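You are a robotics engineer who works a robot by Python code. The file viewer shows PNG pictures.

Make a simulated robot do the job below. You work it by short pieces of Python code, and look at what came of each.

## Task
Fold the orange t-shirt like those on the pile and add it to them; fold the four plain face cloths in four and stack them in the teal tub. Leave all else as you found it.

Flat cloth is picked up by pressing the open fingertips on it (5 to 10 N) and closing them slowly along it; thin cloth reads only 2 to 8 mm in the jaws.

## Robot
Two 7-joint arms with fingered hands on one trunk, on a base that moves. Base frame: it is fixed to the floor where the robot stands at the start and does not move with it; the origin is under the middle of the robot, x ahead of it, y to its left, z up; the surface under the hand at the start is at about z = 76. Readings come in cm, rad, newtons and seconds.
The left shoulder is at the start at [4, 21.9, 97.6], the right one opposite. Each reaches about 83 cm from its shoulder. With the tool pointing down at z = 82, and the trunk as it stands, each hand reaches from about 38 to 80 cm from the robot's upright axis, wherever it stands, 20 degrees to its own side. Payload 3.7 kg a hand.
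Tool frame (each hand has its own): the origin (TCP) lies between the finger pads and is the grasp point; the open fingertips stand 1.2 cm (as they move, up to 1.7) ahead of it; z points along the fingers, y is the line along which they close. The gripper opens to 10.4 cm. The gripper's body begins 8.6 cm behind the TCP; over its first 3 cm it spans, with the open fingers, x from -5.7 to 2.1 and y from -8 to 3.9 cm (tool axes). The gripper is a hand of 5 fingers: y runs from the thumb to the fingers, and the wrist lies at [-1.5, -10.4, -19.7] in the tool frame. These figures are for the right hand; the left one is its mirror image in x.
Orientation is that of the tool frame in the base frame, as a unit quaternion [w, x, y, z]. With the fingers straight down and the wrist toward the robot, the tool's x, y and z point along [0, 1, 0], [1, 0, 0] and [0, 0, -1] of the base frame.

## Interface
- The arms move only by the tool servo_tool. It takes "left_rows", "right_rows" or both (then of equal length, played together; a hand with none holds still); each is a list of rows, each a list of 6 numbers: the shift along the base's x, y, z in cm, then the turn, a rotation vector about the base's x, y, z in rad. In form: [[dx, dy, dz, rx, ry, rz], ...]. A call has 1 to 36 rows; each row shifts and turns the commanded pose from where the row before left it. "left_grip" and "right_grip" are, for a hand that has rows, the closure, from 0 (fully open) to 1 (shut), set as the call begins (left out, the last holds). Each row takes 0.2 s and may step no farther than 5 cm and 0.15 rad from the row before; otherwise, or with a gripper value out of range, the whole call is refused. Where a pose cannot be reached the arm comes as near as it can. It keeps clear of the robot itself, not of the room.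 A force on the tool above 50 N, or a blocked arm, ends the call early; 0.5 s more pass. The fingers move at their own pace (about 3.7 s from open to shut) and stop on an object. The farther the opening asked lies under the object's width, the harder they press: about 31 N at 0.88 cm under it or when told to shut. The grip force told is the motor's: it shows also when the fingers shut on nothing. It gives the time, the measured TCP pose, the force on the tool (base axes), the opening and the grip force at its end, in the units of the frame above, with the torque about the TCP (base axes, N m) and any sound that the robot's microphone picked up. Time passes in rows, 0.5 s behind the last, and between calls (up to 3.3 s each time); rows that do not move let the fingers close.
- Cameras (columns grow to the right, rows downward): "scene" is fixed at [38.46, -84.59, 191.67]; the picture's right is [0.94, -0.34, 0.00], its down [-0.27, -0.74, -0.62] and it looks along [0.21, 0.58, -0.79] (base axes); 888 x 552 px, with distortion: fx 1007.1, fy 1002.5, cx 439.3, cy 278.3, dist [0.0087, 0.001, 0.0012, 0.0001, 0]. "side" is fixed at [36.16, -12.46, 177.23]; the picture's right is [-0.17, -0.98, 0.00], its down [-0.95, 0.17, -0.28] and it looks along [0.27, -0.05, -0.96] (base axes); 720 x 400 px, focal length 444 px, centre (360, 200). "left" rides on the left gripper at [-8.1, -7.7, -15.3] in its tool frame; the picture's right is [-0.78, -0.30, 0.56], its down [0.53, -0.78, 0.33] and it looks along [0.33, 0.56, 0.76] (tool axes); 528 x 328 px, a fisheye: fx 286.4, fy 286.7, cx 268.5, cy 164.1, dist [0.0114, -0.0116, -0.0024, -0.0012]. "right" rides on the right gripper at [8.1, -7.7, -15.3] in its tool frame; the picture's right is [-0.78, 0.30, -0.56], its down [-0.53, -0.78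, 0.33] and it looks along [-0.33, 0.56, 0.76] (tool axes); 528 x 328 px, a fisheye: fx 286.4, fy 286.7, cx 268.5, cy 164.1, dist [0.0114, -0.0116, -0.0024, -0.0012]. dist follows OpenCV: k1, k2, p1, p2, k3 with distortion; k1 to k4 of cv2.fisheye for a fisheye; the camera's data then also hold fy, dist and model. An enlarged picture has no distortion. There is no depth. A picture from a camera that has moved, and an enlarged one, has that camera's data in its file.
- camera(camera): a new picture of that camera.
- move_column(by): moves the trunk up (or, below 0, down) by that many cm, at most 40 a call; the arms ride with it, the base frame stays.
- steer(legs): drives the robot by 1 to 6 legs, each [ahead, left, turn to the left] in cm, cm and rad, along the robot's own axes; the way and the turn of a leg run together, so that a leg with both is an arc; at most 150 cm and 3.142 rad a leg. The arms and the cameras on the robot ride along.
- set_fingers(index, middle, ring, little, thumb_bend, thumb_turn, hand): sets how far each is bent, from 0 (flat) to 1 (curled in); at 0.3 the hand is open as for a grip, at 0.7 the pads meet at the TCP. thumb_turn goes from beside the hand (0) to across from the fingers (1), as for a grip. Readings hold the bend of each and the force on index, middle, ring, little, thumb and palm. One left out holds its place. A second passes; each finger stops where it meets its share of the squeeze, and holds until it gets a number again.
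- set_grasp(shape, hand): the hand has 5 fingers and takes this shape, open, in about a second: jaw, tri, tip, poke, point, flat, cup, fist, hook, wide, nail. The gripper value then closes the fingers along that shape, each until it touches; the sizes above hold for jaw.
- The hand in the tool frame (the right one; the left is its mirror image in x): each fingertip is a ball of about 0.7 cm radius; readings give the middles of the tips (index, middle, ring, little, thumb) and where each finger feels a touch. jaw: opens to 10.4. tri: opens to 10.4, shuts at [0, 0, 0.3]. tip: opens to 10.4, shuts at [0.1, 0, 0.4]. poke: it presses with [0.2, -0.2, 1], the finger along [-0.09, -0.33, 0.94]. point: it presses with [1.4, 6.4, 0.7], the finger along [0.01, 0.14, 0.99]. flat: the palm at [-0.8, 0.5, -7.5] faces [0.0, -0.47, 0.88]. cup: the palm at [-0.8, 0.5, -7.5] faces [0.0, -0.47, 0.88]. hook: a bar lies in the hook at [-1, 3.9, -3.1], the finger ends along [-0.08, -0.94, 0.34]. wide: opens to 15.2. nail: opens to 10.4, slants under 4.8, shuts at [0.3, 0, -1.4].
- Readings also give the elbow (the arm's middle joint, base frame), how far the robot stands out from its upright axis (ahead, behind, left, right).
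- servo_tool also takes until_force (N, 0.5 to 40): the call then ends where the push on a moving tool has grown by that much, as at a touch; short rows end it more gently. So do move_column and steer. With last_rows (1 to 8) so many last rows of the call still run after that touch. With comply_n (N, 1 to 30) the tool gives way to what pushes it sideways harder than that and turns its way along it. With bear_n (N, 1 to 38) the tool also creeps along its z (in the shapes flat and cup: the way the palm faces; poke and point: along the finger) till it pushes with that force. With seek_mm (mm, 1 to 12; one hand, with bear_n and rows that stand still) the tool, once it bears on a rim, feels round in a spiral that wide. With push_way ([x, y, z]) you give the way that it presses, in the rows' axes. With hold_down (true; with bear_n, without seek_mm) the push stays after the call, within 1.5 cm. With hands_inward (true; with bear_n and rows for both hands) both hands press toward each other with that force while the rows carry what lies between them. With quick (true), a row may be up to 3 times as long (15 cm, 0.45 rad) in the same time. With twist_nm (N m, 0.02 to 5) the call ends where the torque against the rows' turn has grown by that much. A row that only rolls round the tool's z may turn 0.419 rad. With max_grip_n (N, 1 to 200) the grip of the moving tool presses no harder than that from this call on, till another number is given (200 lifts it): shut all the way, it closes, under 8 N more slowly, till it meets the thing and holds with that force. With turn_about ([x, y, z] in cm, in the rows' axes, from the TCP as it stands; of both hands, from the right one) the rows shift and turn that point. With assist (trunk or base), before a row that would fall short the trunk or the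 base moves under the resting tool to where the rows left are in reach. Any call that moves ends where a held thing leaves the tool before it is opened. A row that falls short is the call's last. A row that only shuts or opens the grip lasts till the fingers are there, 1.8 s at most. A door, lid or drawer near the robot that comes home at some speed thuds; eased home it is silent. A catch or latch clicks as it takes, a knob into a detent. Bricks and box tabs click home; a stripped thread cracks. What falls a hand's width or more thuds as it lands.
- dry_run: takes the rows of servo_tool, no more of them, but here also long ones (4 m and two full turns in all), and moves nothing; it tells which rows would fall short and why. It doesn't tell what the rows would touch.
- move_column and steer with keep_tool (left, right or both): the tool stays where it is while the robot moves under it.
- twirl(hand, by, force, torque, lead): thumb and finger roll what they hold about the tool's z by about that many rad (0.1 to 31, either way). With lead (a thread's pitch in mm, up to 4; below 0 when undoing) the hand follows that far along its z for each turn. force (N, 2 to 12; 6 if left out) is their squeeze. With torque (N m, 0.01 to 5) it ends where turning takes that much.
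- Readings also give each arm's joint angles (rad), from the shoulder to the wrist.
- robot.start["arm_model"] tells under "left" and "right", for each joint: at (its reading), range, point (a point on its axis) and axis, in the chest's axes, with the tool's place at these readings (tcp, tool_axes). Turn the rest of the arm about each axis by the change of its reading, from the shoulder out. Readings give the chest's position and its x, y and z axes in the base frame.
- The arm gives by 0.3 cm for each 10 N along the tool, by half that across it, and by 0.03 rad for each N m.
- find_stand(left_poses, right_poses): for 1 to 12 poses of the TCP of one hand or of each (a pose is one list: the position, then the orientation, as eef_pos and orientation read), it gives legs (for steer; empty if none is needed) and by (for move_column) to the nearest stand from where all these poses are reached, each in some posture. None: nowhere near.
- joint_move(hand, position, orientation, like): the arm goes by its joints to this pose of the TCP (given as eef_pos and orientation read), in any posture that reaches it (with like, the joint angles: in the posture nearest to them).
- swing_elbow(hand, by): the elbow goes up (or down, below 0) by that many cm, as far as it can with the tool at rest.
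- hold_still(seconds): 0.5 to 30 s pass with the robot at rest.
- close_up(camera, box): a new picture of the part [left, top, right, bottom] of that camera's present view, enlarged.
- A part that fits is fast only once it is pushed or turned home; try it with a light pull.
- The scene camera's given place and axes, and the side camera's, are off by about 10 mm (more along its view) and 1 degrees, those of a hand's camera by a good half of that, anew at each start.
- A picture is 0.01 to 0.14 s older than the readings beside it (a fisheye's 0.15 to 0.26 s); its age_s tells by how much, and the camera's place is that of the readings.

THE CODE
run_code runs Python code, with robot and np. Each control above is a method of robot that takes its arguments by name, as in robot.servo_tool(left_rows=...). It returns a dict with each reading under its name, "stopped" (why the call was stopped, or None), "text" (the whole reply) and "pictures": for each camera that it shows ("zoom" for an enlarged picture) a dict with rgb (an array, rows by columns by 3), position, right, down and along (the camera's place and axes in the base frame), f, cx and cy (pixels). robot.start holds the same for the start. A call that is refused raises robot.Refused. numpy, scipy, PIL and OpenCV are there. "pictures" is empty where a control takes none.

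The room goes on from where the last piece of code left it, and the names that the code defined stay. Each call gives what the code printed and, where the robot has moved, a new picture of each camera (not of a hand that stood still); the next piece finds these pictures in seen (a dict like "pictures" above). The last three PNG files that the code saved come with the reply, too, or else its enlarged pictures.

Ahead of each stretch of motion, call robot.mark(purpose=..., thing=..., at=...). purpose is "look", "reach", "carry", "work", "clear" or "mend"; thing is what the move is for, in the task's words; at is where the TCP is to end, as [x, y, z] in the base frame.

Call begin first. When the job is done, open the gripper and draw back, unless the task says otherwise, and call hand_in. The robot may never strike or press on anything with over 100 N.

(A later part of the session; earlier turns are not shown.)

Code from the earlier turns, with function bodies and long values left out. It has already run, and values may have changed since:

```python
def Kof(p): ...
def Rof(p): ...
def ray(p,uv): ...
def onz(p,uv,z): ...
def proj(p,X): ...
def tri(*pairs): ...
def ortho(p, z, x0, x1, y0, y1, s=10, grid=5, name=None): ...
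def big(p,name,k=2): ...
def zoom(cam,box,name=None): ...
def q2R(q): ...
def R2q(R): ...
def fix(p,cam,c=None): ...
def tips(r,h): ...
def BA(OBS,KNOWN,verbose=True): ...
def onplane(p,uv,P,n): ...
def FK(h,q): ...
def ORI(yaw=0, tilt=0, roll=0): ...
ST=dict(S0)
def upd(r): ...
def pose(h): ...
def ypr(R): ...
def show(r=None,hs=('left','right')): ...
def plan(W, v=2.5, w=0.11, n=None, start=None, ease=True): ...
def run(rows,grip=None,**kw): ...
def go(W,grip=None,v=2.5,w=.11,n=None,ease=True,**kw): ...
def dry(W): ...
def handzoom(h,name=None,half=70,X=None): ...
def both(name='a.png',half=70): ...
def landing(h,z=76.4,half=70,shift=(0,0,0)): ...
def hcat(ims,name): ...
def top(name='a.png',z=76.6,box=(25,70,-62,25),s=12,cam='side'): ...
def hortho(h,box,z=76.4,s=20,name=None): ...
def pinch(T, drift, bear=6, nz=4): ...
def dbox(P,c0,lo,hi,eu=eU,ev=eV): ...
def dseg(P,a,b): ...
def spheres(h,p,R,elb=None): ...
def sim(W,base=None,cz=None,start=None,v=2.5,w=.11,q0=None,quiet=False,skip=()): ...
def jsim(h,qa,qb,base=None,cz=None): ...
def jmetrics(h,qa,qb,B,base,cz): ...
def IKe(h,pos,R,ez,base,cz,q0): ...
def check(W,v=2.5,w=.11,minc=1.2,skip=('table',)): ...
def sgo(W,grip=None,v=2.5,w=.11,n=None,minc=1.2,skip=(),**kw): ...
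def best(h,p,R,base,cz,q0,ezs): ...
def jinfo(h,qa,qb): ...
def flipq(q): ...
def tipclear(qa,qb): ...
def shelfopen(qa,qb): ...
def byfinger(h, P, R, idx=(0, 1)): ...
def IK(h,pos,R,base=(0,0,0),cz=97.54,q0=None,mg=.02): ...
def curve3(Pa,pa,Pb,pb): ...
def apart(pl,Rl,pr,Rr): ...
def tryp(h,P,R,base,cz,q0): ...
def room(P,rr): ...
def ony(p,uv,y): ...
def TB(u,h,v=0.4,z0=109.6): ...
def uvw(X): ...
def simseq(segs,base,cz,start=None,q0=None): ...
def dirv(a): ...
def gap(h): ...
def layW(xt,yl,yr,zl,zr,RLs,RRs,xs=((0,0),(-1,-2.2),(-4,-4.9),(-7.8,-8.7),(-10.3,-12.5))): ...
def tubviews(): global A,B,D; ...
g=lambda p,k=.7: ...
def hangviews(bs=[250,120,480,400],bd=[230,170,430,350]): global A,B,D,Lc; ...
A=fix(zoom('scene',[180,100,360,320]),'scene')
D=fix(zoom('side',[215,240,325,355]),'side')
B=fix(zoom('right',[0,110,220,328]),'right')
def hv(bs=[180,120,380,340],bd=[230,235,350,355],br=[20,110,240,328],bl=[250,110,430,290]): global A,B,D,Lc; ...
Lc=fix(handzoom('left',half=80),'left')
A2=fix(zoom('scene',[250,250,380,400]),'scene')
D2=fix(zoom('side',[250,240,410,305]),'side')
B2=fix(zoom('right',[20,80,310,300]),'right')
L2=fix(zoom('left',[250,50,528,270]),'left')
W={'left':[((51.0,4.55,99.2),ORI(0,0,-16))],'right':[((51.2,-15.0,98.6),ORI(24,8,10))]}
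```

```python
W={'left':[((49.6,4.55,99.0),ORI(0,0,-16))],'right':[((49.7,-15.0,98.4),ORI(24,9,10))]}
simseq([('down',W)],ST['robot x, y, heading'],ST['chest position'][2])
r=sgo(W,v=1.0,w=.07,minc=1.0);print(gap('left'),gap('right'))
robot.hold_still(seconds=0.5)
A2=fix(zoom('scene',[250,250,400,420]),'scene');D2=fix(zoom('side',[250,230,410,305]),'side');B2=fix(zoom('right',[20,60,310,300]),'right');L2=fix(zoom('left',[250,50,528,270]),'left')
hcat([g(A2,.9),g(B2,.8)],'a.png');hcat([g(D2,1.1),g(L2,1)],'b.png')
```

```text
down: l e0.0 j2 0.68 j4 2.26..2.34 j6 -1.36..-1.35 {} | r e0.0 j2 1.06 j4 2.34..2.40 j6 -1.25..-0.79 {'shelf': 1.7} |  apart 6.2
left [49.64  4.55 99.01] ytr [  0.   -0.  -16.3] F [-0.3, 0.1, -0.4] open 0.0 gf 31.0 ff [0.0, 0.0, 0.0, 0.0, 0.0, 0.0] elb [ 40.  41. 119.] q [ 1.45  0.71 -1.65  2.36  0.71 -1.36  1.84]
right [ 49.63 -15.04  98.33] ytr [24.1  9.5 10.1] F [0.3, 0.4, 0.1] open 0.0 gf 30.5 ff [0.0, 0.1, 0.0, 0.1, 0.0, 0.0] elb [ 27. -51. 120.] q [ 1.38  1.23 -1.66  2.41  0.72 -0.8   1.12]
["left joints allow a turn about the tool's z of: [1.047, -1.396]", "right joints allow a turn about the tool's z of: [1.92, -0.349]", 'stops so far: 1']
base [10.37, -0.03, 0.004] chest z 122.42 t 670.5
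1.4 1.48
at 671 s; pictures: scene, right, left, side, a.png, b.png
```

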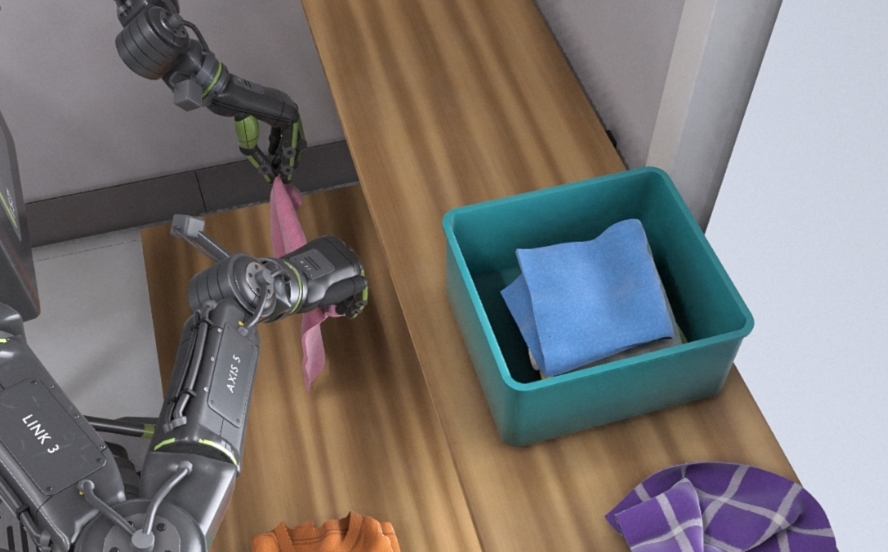

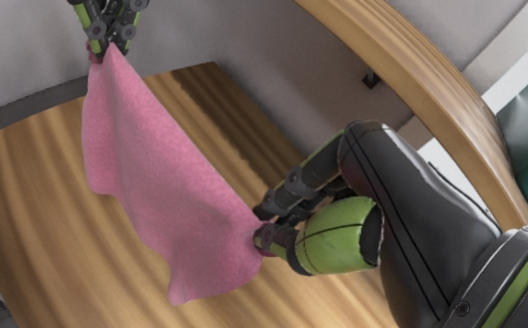

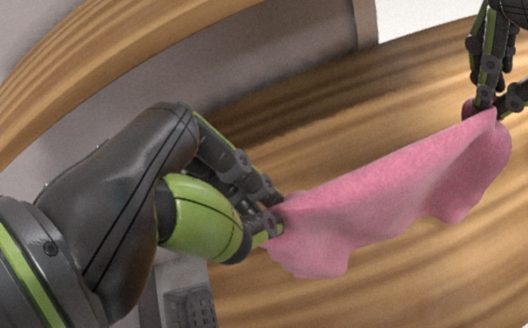

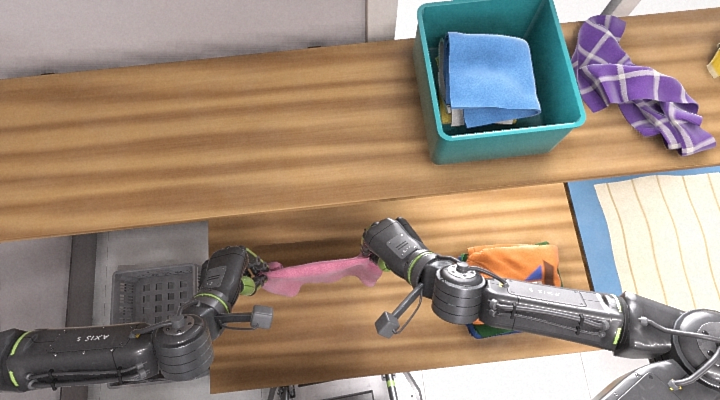

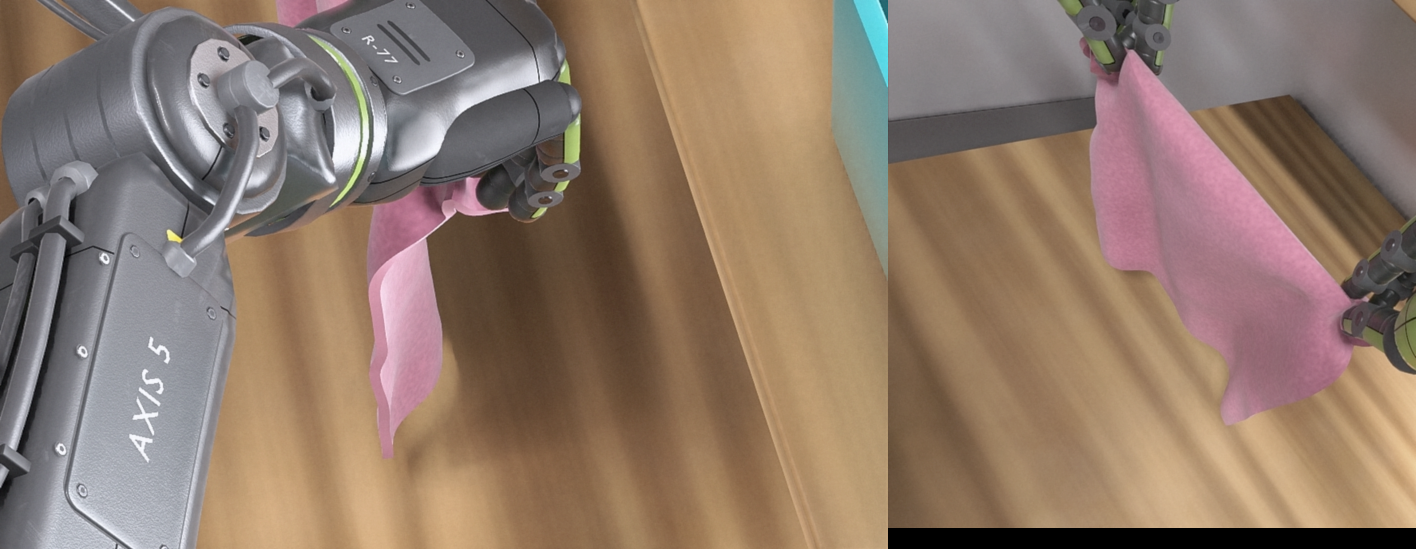

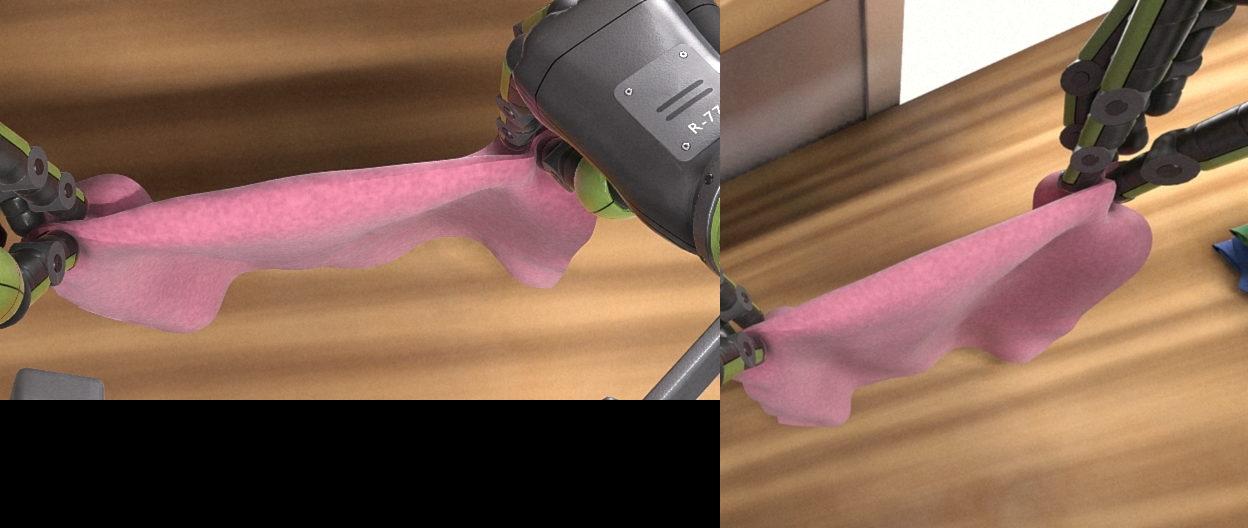

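```python
PL=[(47.8,97.3,-4),(44.5,95.8,-12),(41.5,93.2,-19),(39.8,90,-22)]
PR=[(47.8,96.4,22,3),(44.5,94.9,18,-8),(41.5,92.3,13,-17),(39.8,89.2,8,-21)]
W={'left':[((x,4.6,z),ORI(0,t,-16)) for x,z,t in PL],'right':[((x,-15.0,z),ORI(yw,t,11)) for x,z,yw,t in PR]}
simseq([('lay',W)],ST['robot x, y, heading'],ST['chest position'][2]);print(check(W,1.2,.08,1.0,()))
r=sgo(W,v=1.2,w=.08,minc=1.0);print(gap('left'),gap('right'))
hv([190,220,420,430],[240,230,420,350],[0,60,330,328],[200,60,528,328])
```

```text
lay: l e0.0 j2 0.68 j4 2.34..2.37 j6 -1.36..-1.30 {} | r e0.0 j2 1.06 j4 2.40..2.42 j6 -1.15..-0.83 {} |  apart 6.2
[]
left [39.79  4.68 89.94] ytr [ -0.  -21.9 -16.1] F [-0.2, 0.5, -0.6] open 0.0 gf 30.8 ff [0.1, 0.0, 0.0, 0.1, 0.0, 0.0] elb [ 39.  41. 115.] q [ 1.28  0.7  -1.75  2.36  0.83 -1.3   1.9 ]
right [ 39.86 -14.97  89.29] ytr [  7.8 -21.2  10.8] F [-0.6, -0.2, -0.3] open 0.0 gf 30.9 ff [0.1, 0.1, 0.0, 0.0, 0.0, 0.0] elb [ 32. -48. 117.] q [ 1.3   1.04 -1.79  2.41  0.89 -1.16  1.46]
["left joints allow a turn about the tool's z of: [0.873, -1.396]", "right joints allow a turn about the tool's z of: [1.571, -4.189]", 'stops so far: 1']
base [10.37, -0.03, 0.004] chest z 122.42 t 674.3
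1.4 1.37
at 674 s; pictures: scene, right, left, side, a.png, b.png
```

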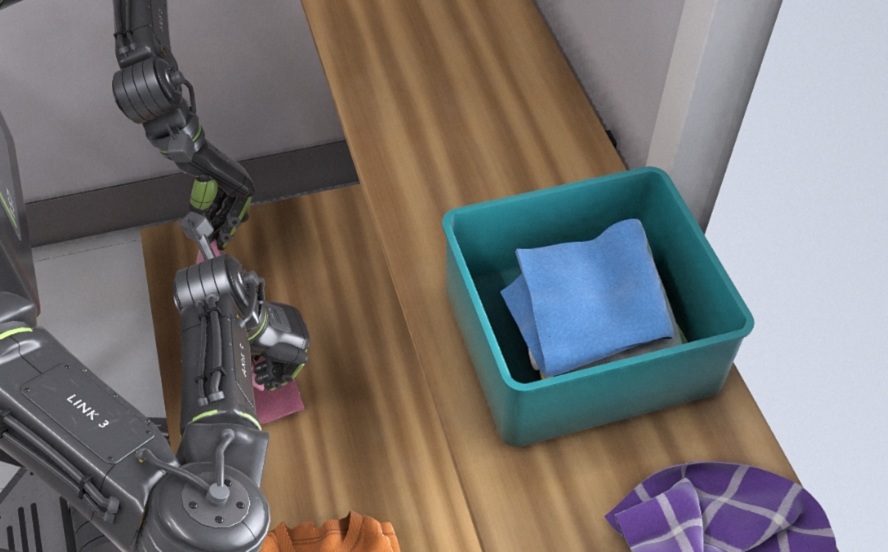

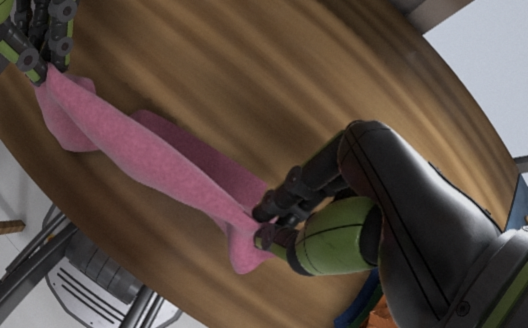

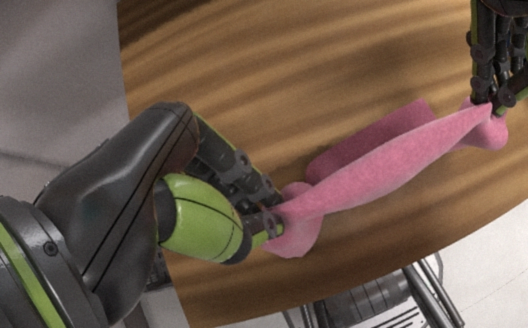

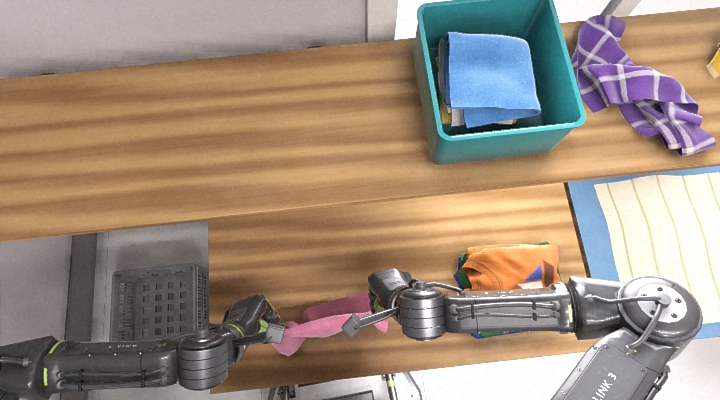

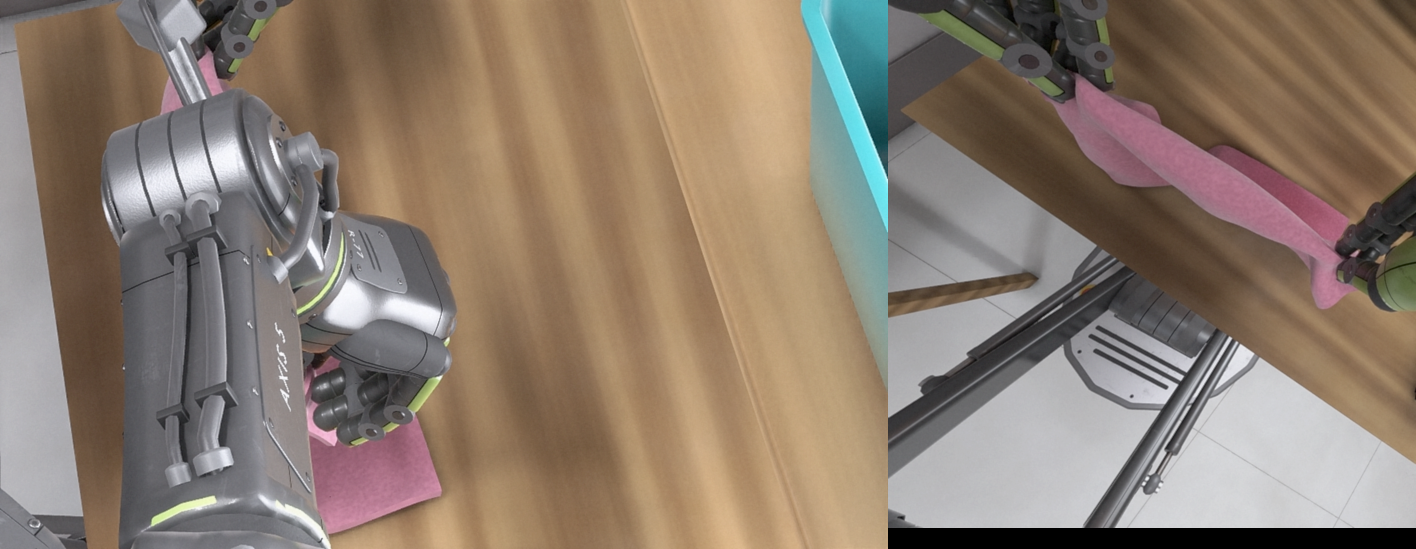

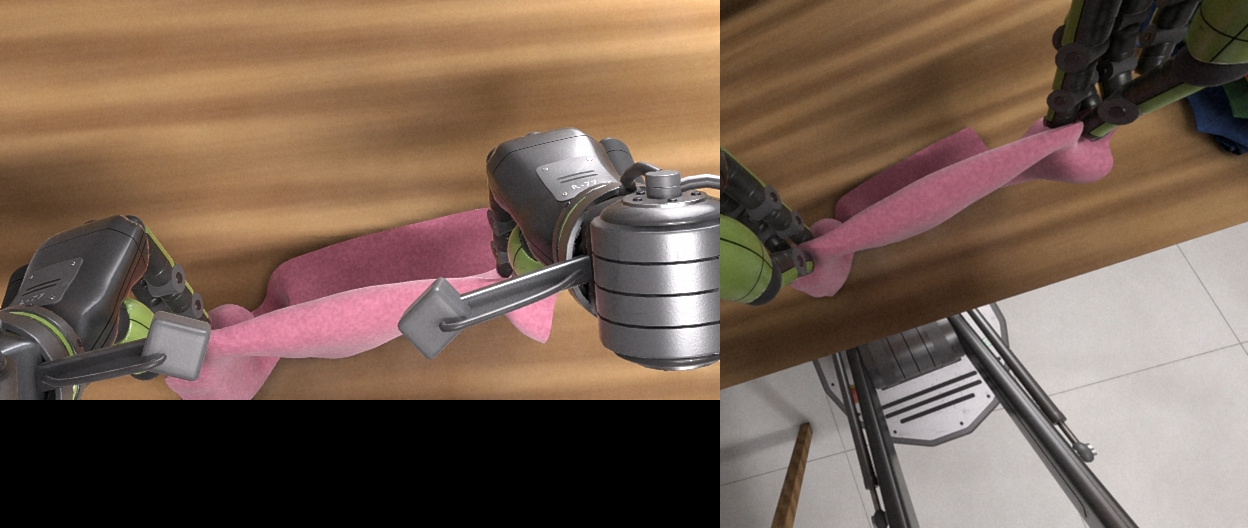

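```python
D2=fix(zoom('side',[262,290,332,365]),'side');B2=fix(zoom('right',[20,50,190,180]),'right');L2=fix(zoom('left',[250,140,380,270]),'left');A2=fix(zoom('scene',[160,200,260,300]),'scene')
hcat([g(D2,1),g(L2,.8)],'a.png');hcat([g(B2,.8),g(A2,.9)],'b.png')
print(onz(A,[(440,495),(330,533)],76.4),onz(D,[(275,272),(330,247),(480,210)],76.6))
```

```text
[[ 44.69106999 -16.16023895  76.4       ]
 [ 38.99620269 -16.37394089  76.4       ]] [[ 43.14594717   0.6608117   76.6       ]
 [ 44.09443531  -3.14188867  76.6       ]
 [ 44.71175248 -13.31937938  76.6       ]]
at 674 s; pictures: a.png, b.png
```

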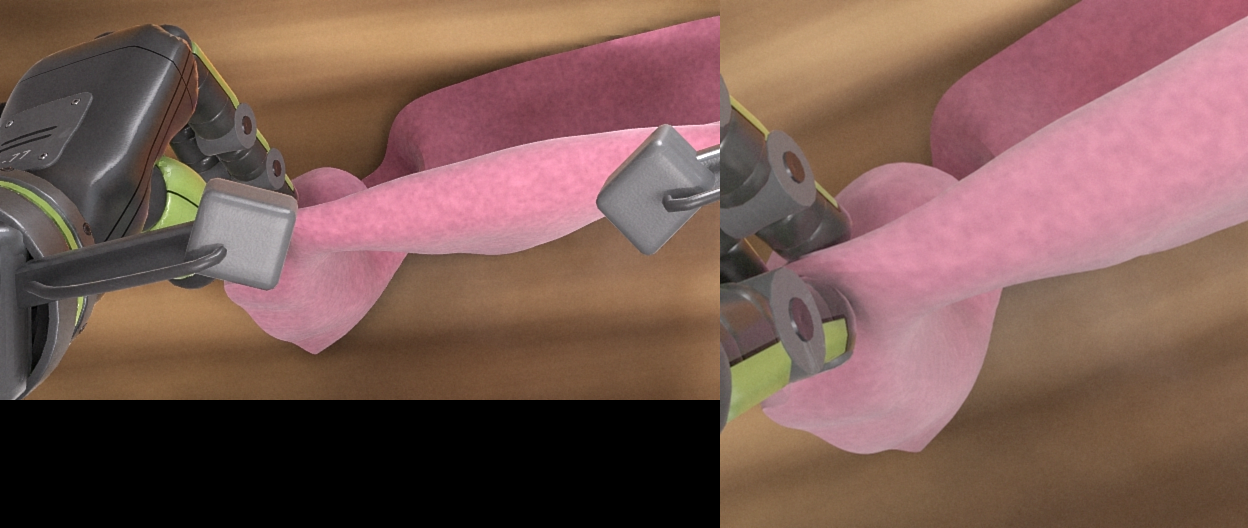

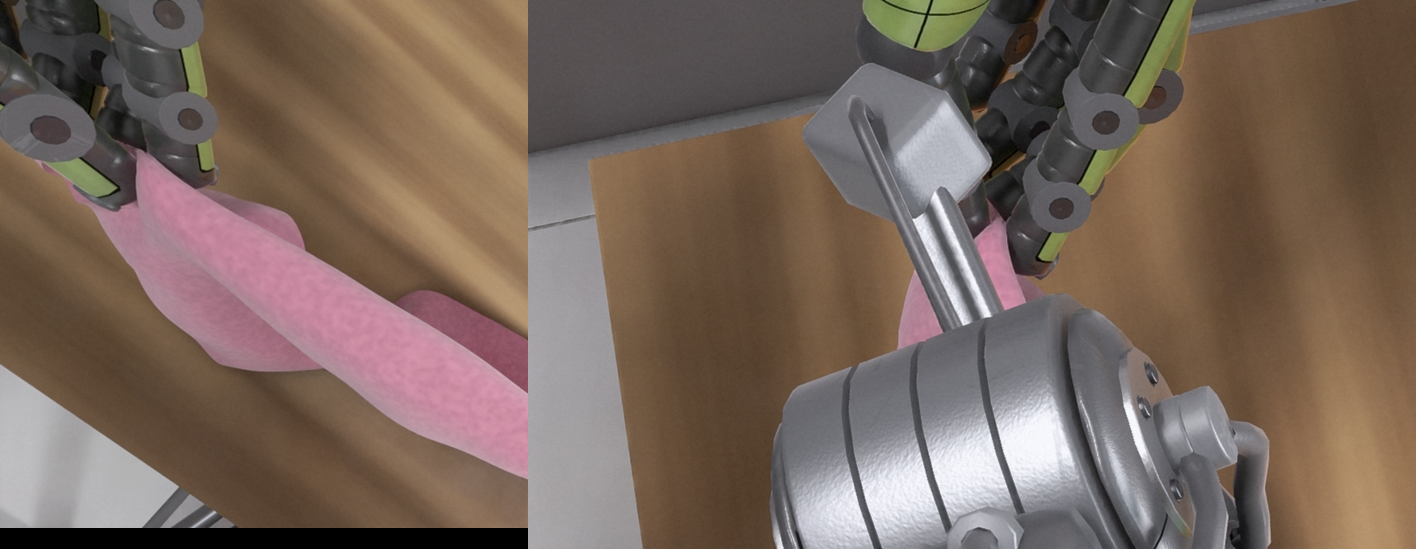

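```python
print(tri((D2,(316,352)),(L2,(200,450)),(B2,(222,362))))
W={'left':[((42,4.6,94.5),ORI(-6,-17,-16)),((46,4.6,99.3),ORI(-18,-4,-14)),((49.8,4.6,99.5),ORI(-30,10,-12))],'right':[((42,-15,93.8),ORI(11,-16,11)),((46,-15,98.6),ORI(18,-3,10)),((49.7,-15.0,98.6),ORI(24,10,10))]}
simseq([('up',W)],ST['robot x, y, heading'],ST['chest position'][2]);print(check(W,1.5,.08,1.0,()))
robot.mark(purpose='mend',thing='pink face cloth: lift it to free the left corner',at=[49.8,4.6,99.5])
r=sgo(W,v=1.5,w=.08,minc=1.0);print(gap('left'),gap('right'))
robot.hold_still(seconds=0.5)
A2=fix(zoom('scene',[220,160,400,420]),'scene');D2=fix(zoom('side',[250,230,410,305]),'side');B2=fix(zoom('right',[20,20,310,310]),'right');L2=fix(zoom('left',[220,20,528,328]),'left')
hcat([g(A2,.9),g(B2,.8)],'a.png');hcat([g(D2,1.1),g(L2,1)],'b.png')
```

```text
(array([34.6 ,  5.07, 78.09]), [0.08, 0.1, 0.02])
up: l e0.0 j2 0.69 j4 2.33..2.38 j6 -1.29..-0.90 {'shelf': 2.8} | r e0.0 j2 1.06 j4 2.40..2.46 j6 -1.16..-0.78 {'shelf': 1.9} |  apart 6.4
[]
left [49.84  4.64 99.57] ytr [-29.7  10.  -11.7] F [-0.3, -0.2, -0.2] open 0.0 gf 31.9 ff [0.0, 0.0, 0.0, 0.0, 0.0, 0.0] elb [ 36.  45. 120.] q [ 1.44  0.88 -1.67  2.35  0.68 -0.92  1.28]
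right [ 49.73 -14.98  98.54] ytr [24.  10.2 10.1] F [0.2, 0.6, -0.1] open 0.0 gf 31.2 ff [0.0, 0.0, 0.1, 0.0, 0.0, 0.0] elb [ 27. -51. 120.] q [ 1.39  1.23 -1.68  2.41  0.69 -0.79  1.13]
["left joints allow a turn about the tool's z of: [0.524, -1.92]", "right joints allow a turn about the tool's z of: [1.92, -0.349]", 'stops so far: 1']
base [10.37, -0.03, 0.004] chest z 122.54 t 677.7
1.4 1.32
at 678 s; pictures: scene, right, left, side, a.png, b.png
```

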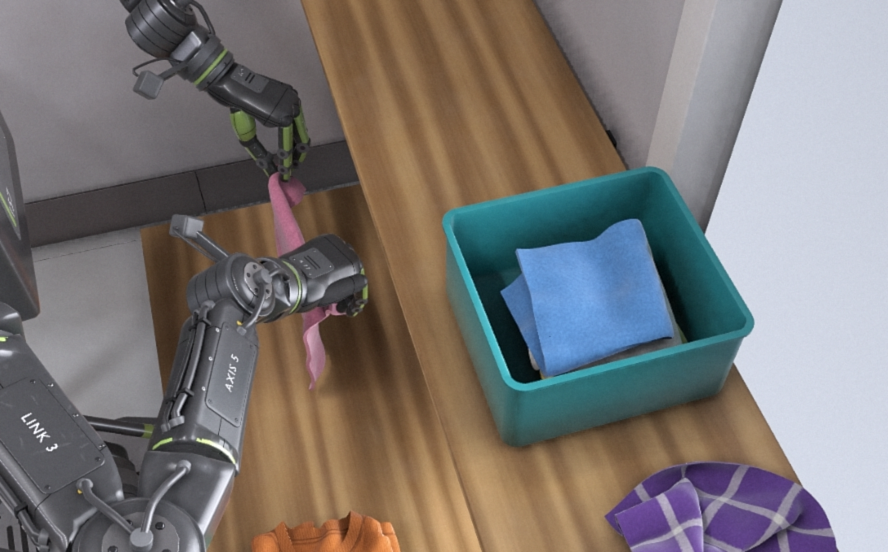

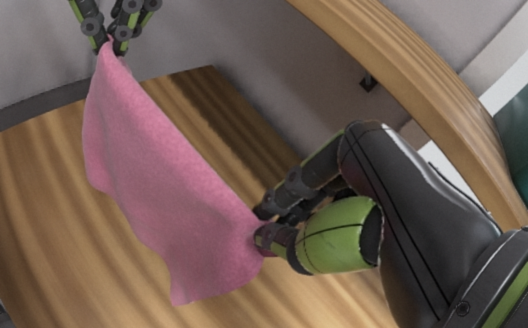

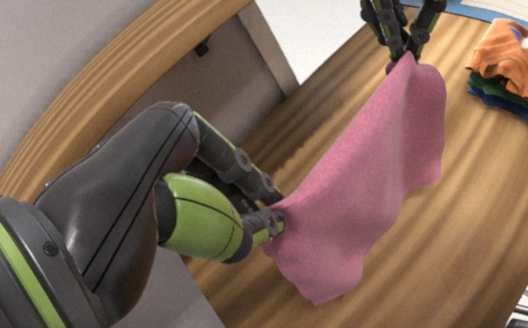

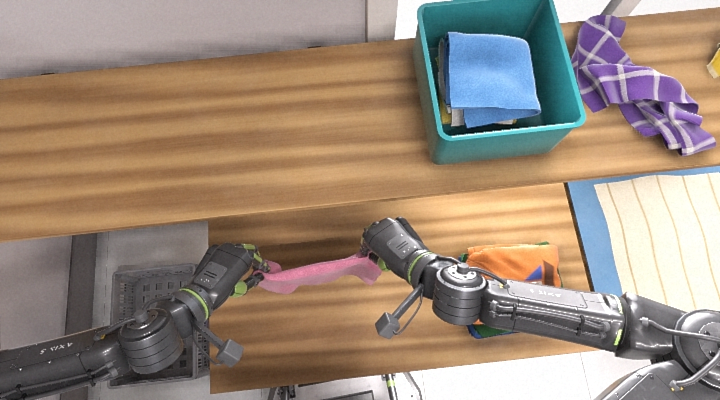

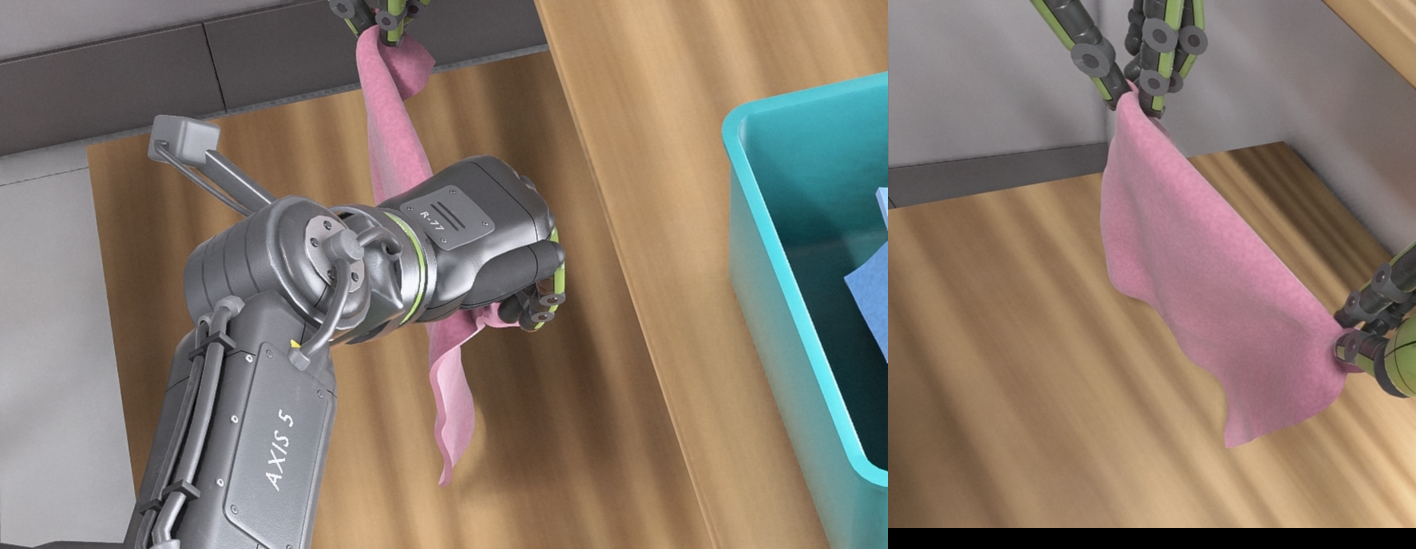

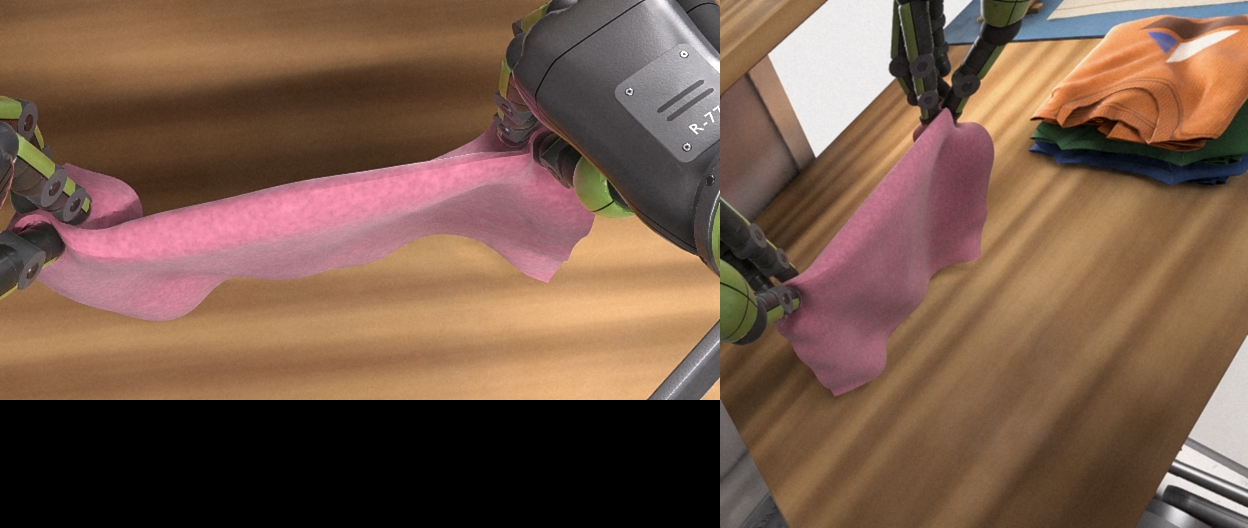

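```python
eL=[(115,395),(130,389),(146,382),(162,370),(167,355),(167,337),(185,320),(204,300),(209,280),(225,267),(245,262),(259,258)]
eD=[(60,292),(100,305),(130,317),(160,321),(185,315),(205,297),(222,281),(260,278),(300,276),(340,268),(380,257),(410,241),(440,234),(475,240),(510,262),(548,283)]
eB=[(222,255),(222,280),(235,293),(262,303),(275,325),(300,360),(325,372),(335,385),(340,420),(340,447)]
for X,e in curve3(L2,eL,B2,eB): print(X,e)
print()
for X,e in curve3(L2,eL,D2,eD): print(X,e)
print('flapL',tri((A2,(435,60)),(D2,(67,163))))
```

```text
[49.93  8.63 77.85] [0.4, 0.4]
[48.67  6.89 80.2 ] [0.0, 0.0]
[47.7   5.21 80.47] [0.0, 0.0]
[ 86.21  -7.25 -67.59] [0.0, 0.0]
[46.16  2.13 85.46] [0.0, 0.0]
[56.88 -4.5  53.73] [0.0, 0.0]
[47.65 -2.46 82.08] [0.0, 0.0]
[47.92 -6.29 79.71] [0.0, 0.0]
[44.   -2.44 95.24] [0.0, 0.0]
[45.24 -6.42 89.76] [0.0, 0.0]
[ 46.94 -13.46  78.64] [0.0, 0.0]
[ 45.95 -14.69  78.61] [0.0, 0.0]

[49.39  8.3  80.51] [0.14, 0.14]
[48.64  6.88 80.27] [0.01, 0.01]
[47.67  5.2  80.56] [0.01, 0.01]
[47.22  3.12 80.  ] [0.0, 0.0]
[49.09  0.9  74.92] [0.01, 0.01]
[4.833e+01 6.000e-02 8.137e+01] [0.01, 0.01]
[48.09 -2.83 80.57] [0.0, 0.0]
[49.27 -7.92 74.92] [0.0, 0.0]
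[48.97 -9.13 79.  ] [0.0, 0.0]
[ 48.41 -11.73  78.74] [0.01, 0.01]
[ 46.91 -13.4   78.76] [0.01, 0.01]
[ 45.93 -14.65  78.67] [0.01, 0.01]
flapL (array([52.66,  4.38, 94.95]), [0.05, 0.05])
at 678 s; pictures: none, as the robot has not moved
```

```python
PL=[(52.8,97.2,-30,22),(52.3,95.6,-30,20),(49.5,95.1,-29,10),(46.5,94.3,-27,-1),(44,92.3,-22,-9),(42.5,89.3,-16,-13)]
PR=[(53.0,97.6,26,23),(52.5,96.0,26,21),(49.7,95.5,25,10),(46.7,94.7,24,-1),(44.2,92.7,20,-9),(42.6,89.7,14,-13)]
W={'left':[((x,4.65,z),ORI(yw,t,-12)) for x,z,yw,t in PL],'right':[((x,-15.0,z),ORI(yw,t,10)) for x,z,yw,t in PR]}
simseq([('lay',W)],ST['robot x, y, heading'],ST['chest position'][2]);print(check(W,1.0,.07,1.0,()))
```

```text
lay: l e0.0 j2 0.69 j4 2.26..2.31 j6 -1.22..-0.74 {'shelf': 1.5} | r e0.0 j2 1.07 j4 2.31..2.39 j6 -1.07..-0.54 {'shelf': 0.4} |  apart 6.9
[('right', 1, 'shelf', 0.8), ('right', 2, 'shelf', 0.5), ('right', 3, 'shelf', 0.4), ('right', 4, 'shelf', 0.7)]
at 678 s; pictures: none, as the robot has not moved
```

```python
PL=[(50.5,97.9,-30,18),(52.2,96.2,-30,25),(51.8,95.5,-30,22),(49.3,95.1,-29,11),(46.5,94.3,-27,-1),(44,92.3,-22,-9),(42.5,89.3,-16,-13)]
PR=[(50.3,97.9,25,19),(52.2,96.5,25,27),(51.8,95.9,25,24),(49.4,95.5,25,12),(46.7,94.7,24,-1),(44.2,92.7,20,-9),(42.6,89.7,14,-13)]
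W={'left':[((x,4.65,z),ORI(yw,t,-12)) for x,z,yw,t in PL],'right':[((x,-15.0,z),ORI(yw,t,10)) for x,z,yw,t in PR]}
simseq([('lay',W)],ST['robot x, y, heading'],ST['chest position'][2]);print(check(W,1.0,.07,1.0,()))
robot.mark(purpose='work',thing='pink face cloth: lay its lower half on the table',at=[42.6,-15,89.7])
r=sgo(W,v=1.0,w=.07,minc=1.0);print(gap('left'),gap('right'))
hv([190,200,420,430],[240,230,420,350],[0,20,330,328],[200,20,528,328])
```

```text
lay: l e0.0 j2 0.69 j4 2.27..2.34 j6 -1.21..-0.74 {} | r e0.0 j2 1.07 j4 2.33..2.41 j6 -1.07..-0.55 {'shelf': 2.2} |  apart 6.8
[]
left [42.48  4.65 89.3 ] ytr [-16.2 -12.9 -12. ] F [-0.1, 0.2, -0.5] open 0.0 gf 31.3 ff [0.0, 0.1, 0.0, 0.0, 0.0, 0.0] elb [ 39.  41. 115.] q [ 1.28  0.7  -1.77  2.31  0.73 -1.21  1.57]
right [ 42.61 -15.03  89.71] ytr [ 13.9 -13.1  10.1] F [-0.6, 0.3, 0.0] open 0.0 gf 31.0 ff [0.1, 0.0, 0.0, 0.0, 0.1, 0.0] elb [ 31. -49. 118.] q [ 1.3   1.07 -1.79  2.39  0.78 -1.08  1.35]
["left joints allow a turn about the tool's z of: [0.698, -1.571]", "right joints allow a turn about the tool's z of: [1.745, -4.014]", 'stops so far: 1']
base [10.37, -0.03, 0.004] chest z 122.45 t 683.8
1.35 1.37
at 684 s; pictures: scene, right, left, side, a.png, b.png
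```

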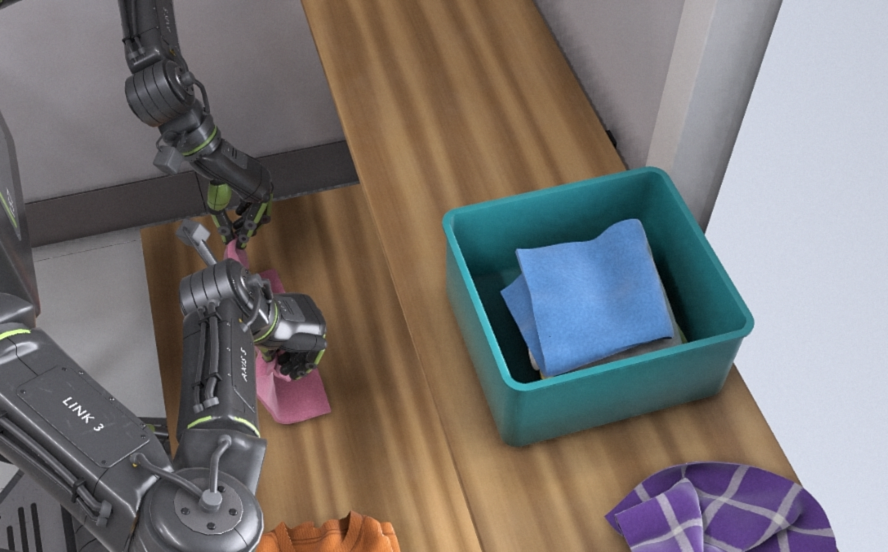

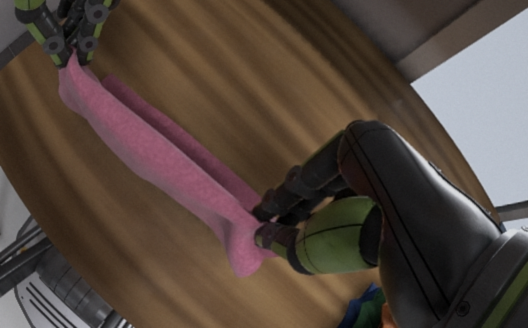

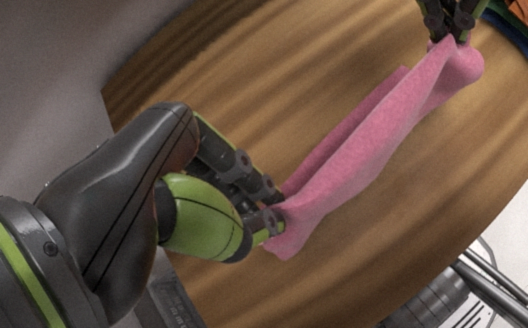

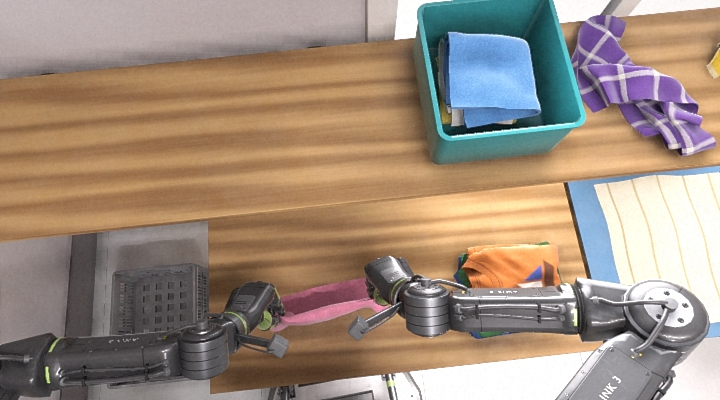

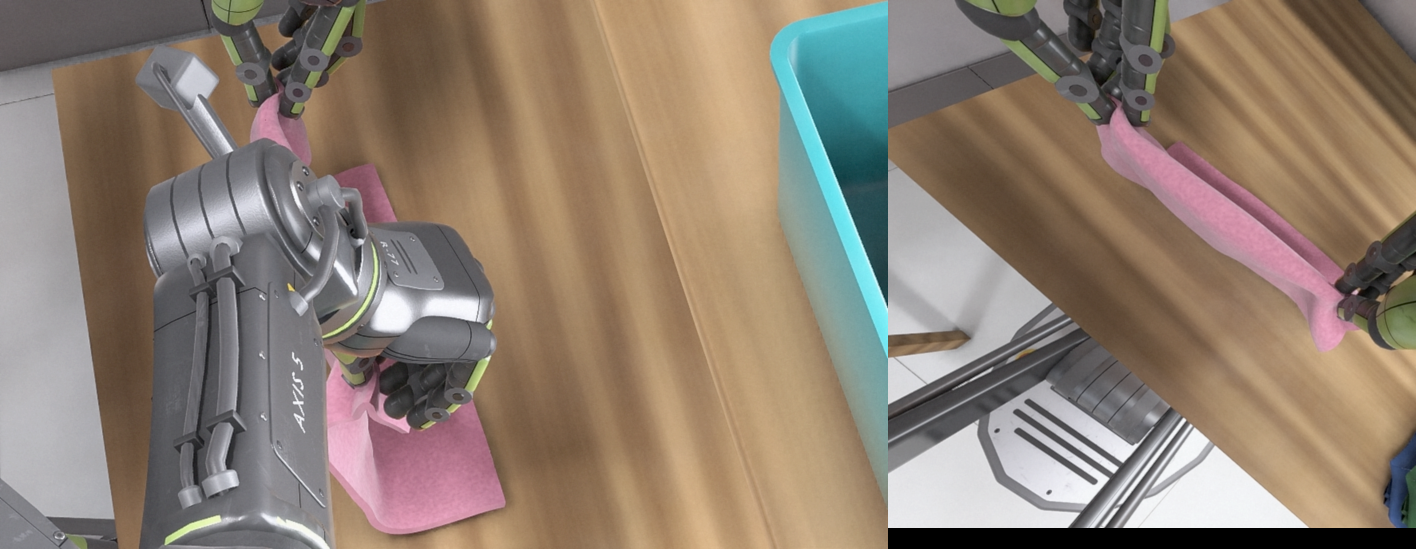

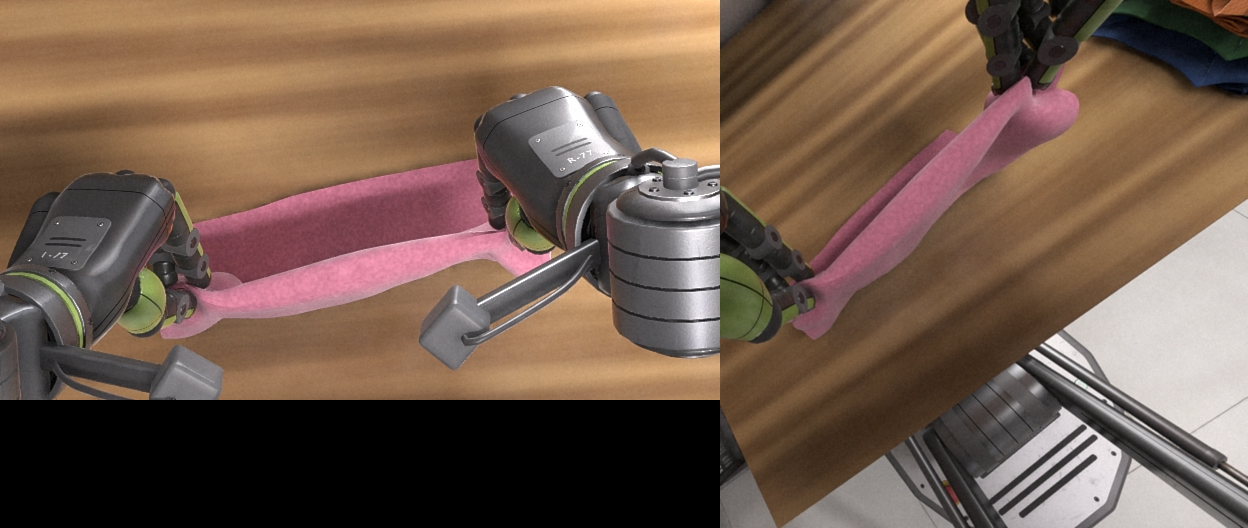

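```python
E=onz(A,[(373,165),(505,504),(385,533)],76.5);print(E.round(2),np.linalg.norm(E[0]-E[1]))
print(tri((A,(373,165)),(B,(288,143))),tri((A,(505,504)),(Lc,(226,129))))
print(onz(D,[(205,222),(300,195),(400,172),(470,160)],76.5).round(1))
A2=fix(zoom('scene',[240,330,330,400]),'scene');A3=fix(zoom('scene',[200,220,290,290]),'scene')
hcat([g(A2,.9)],'a.png');hcat([g(A3,.9)],'b.png')
XL=np.array([52.66,4.38,94.95]);RLo=ORI(-29.7,10,-11.7);print('left flap in tool',((XL-[49.84,4.64,99.57])@RLo).round(1))
```

```text
[[ 47.07   7.74  76.5 ]
 [ 47.93 -17.7   76.5 ]
 [ 41.31 -17.19  76.5 ]] 25.459000684068613
(array([47.24,  9.9 , 73.79]), [0.04, 0.04]) (array([ 48.05, -17.52,  76.26]), [0.11, 0.11])
[[ 47.2   4.8  76.5]
 [ 47.8  -1.7  76.5]
 [ 48.1  -8.5  76.5]
 [ 48.1 -13.3  76.5]]
left flap in tool [2.2 1.7 4.7]
at 684 s; pictures: a.png, b.png
```

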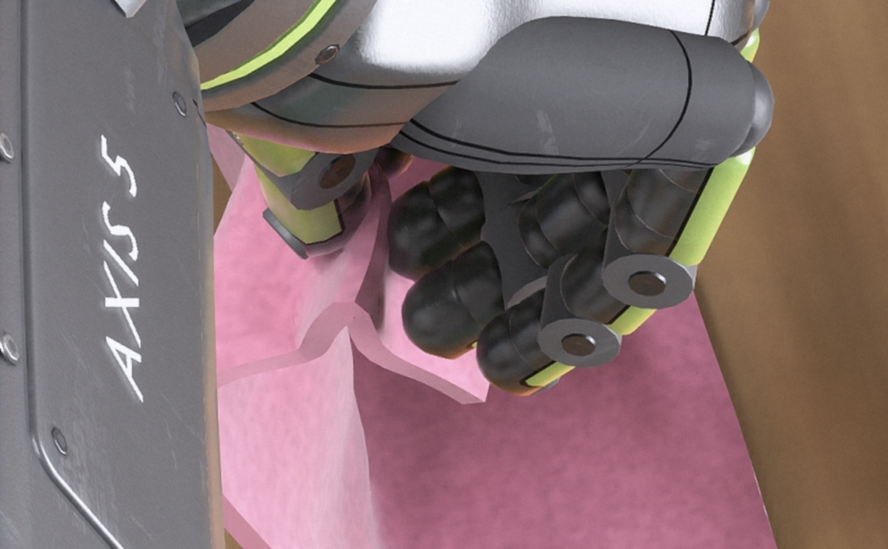

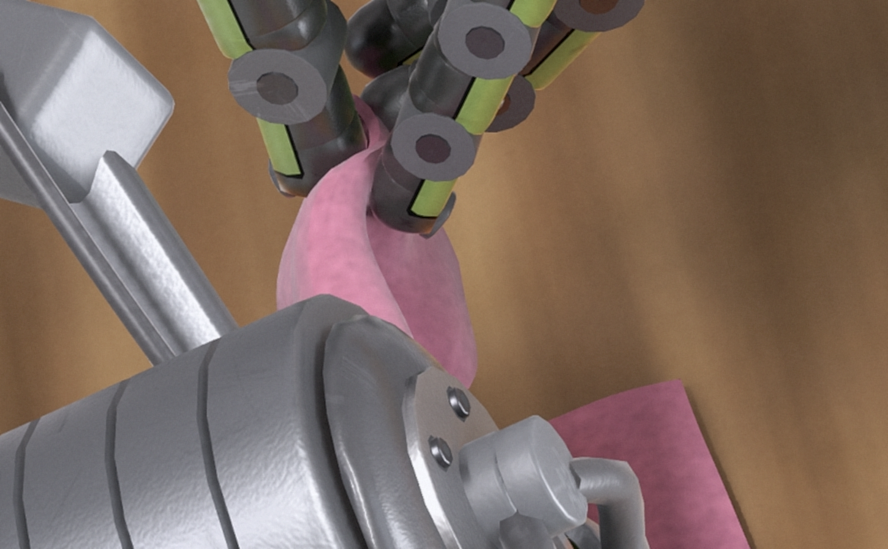

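```python
PL=[(40.9,86,-13,-3,-12),(40.1,83.2,-10,14,-10),(41.3,81.5,-7,30,-8),(42.3,80.6,-5,35,-7),(41.9,79.3,-5,34,-7)]
PR=[(41.0,86.5,12,-4,10),(40.8,83.5,10,6,9),(42.6,81.5,8,14,8),(44.5,80.3,6,18,7),(44.5,79.1,6,17,7)]
W={'left':[((x,4.75,z),ORI(yw,t,ro)) for x,z,yw,t,ro in PL],'right':[((x,-14.8,z),ORI(yw,t,ro)) for x,z,yw,t,ro in PR]}
simseq([('fold',W)],ST['robot x, y, heading'],ST['chest position'][2]);print(check(W,1.0,.08,1.0,('table',)))
rows=plan(W,1.0,.08);print(robot.dry_run(left_rows=rows['left'],right_rows=rows['right'])['text'])
```

```text
fold: l e0.0 j2 0.52 j4 2.02..2.36 j6 -1.64..-1.22 {} | r e0.0 j2 0.96 j4 2.19..2.44 j6 -1.16..-1.06 {} |  apart 7.0
[]
every row is in reach
left fingertips at the last pose, as now bent (base frame): [[42.6, 3.9, 79.3], [42.6, 5.8, 79.0], [42.3, 7.4, 79.0], [42.1, 9.1, 79.9], [41.3, 4.5, 78.6]]
right fingertips at the last pose, as now bent (base frame): [[45.1, -14.0, 78.9], [45.2, -15.9, 78.6], [44.9, -17.4, 78.7], [45.0, -19.2, 79.8], [43.8, -14.8, 78.6]]
at 684 s; pictures: scene, side
```

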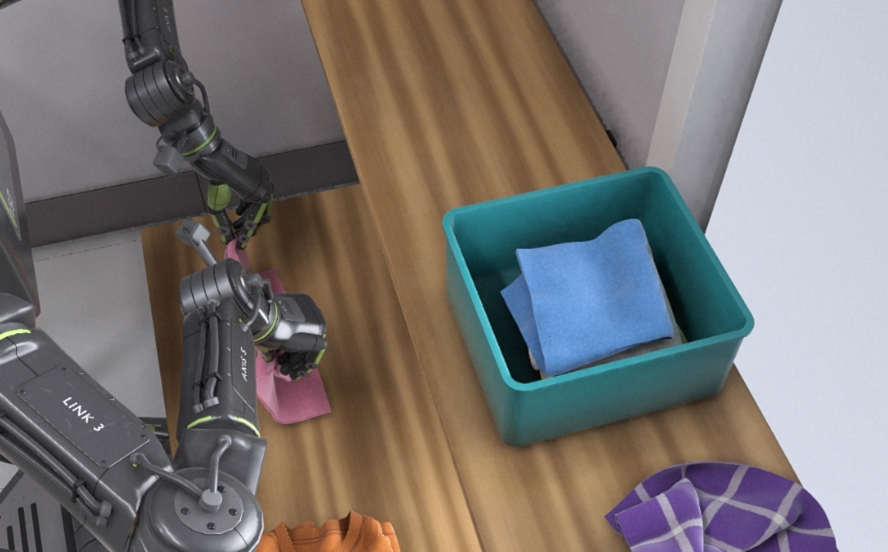

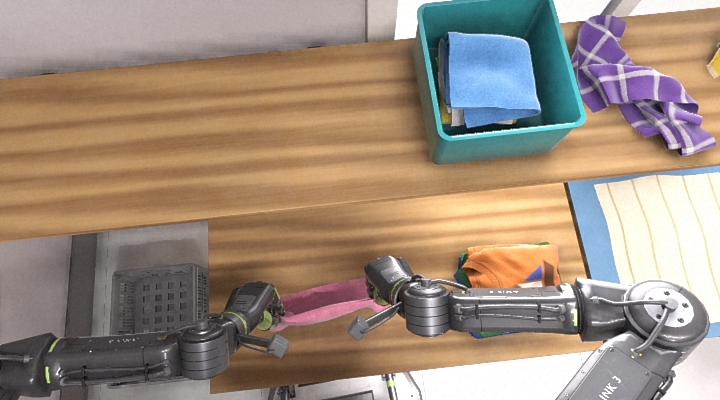

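```python
robot.mark(purpose='work',thing='pink face cloth: first fold',at=[44.5,-14.8,79.1])
r=sgo(W,v=1.0,w=.08,minc=1.0,skip=('table',));print(gap('left'),gap('right'))
hv([170,230,380,450],[250,260,420,370],[0,20,330,328],[200,20,528,328])
```

```text
left [41.93  4.7  79.29] ytr [-4.9 33.9 -7.1] F [-0.3, 0.5, 0.1] open 0.0 gf 30.9 ff [0.0, 0.0, 0.0, 0.1, 0.0, 0.0] elb [ 32.  36. 100.] q [ 0.69  0.53 -2.1   2.03 -0.82 -1.63  2.02]
right [ 44.47 -14.8   79.16] ytr [ 6.  16.9  6.9] F [1.2, 0.2, 0.6] open 0.0 gf 30.9 ff [0.0, 0.0, 0.1, 0.0, 0.0, 0.0] elb [ 28. -47. 107.] q [ 0.76  0.95 -1.88  2.2  -0.5  -1.17  1.91]
["left joints allow a turn about the tool's z of: [5.411, -2.443]", "right joints allow a turn about the tool's z of: [1.396, -5.411]", 'stops so far: 1']
base [10.37, -0.03, 0.004] chest z 122.39 t 687.9
1.31 1.16
at 688 s; pictures: scene, right, left, side, a.png, b.png
```

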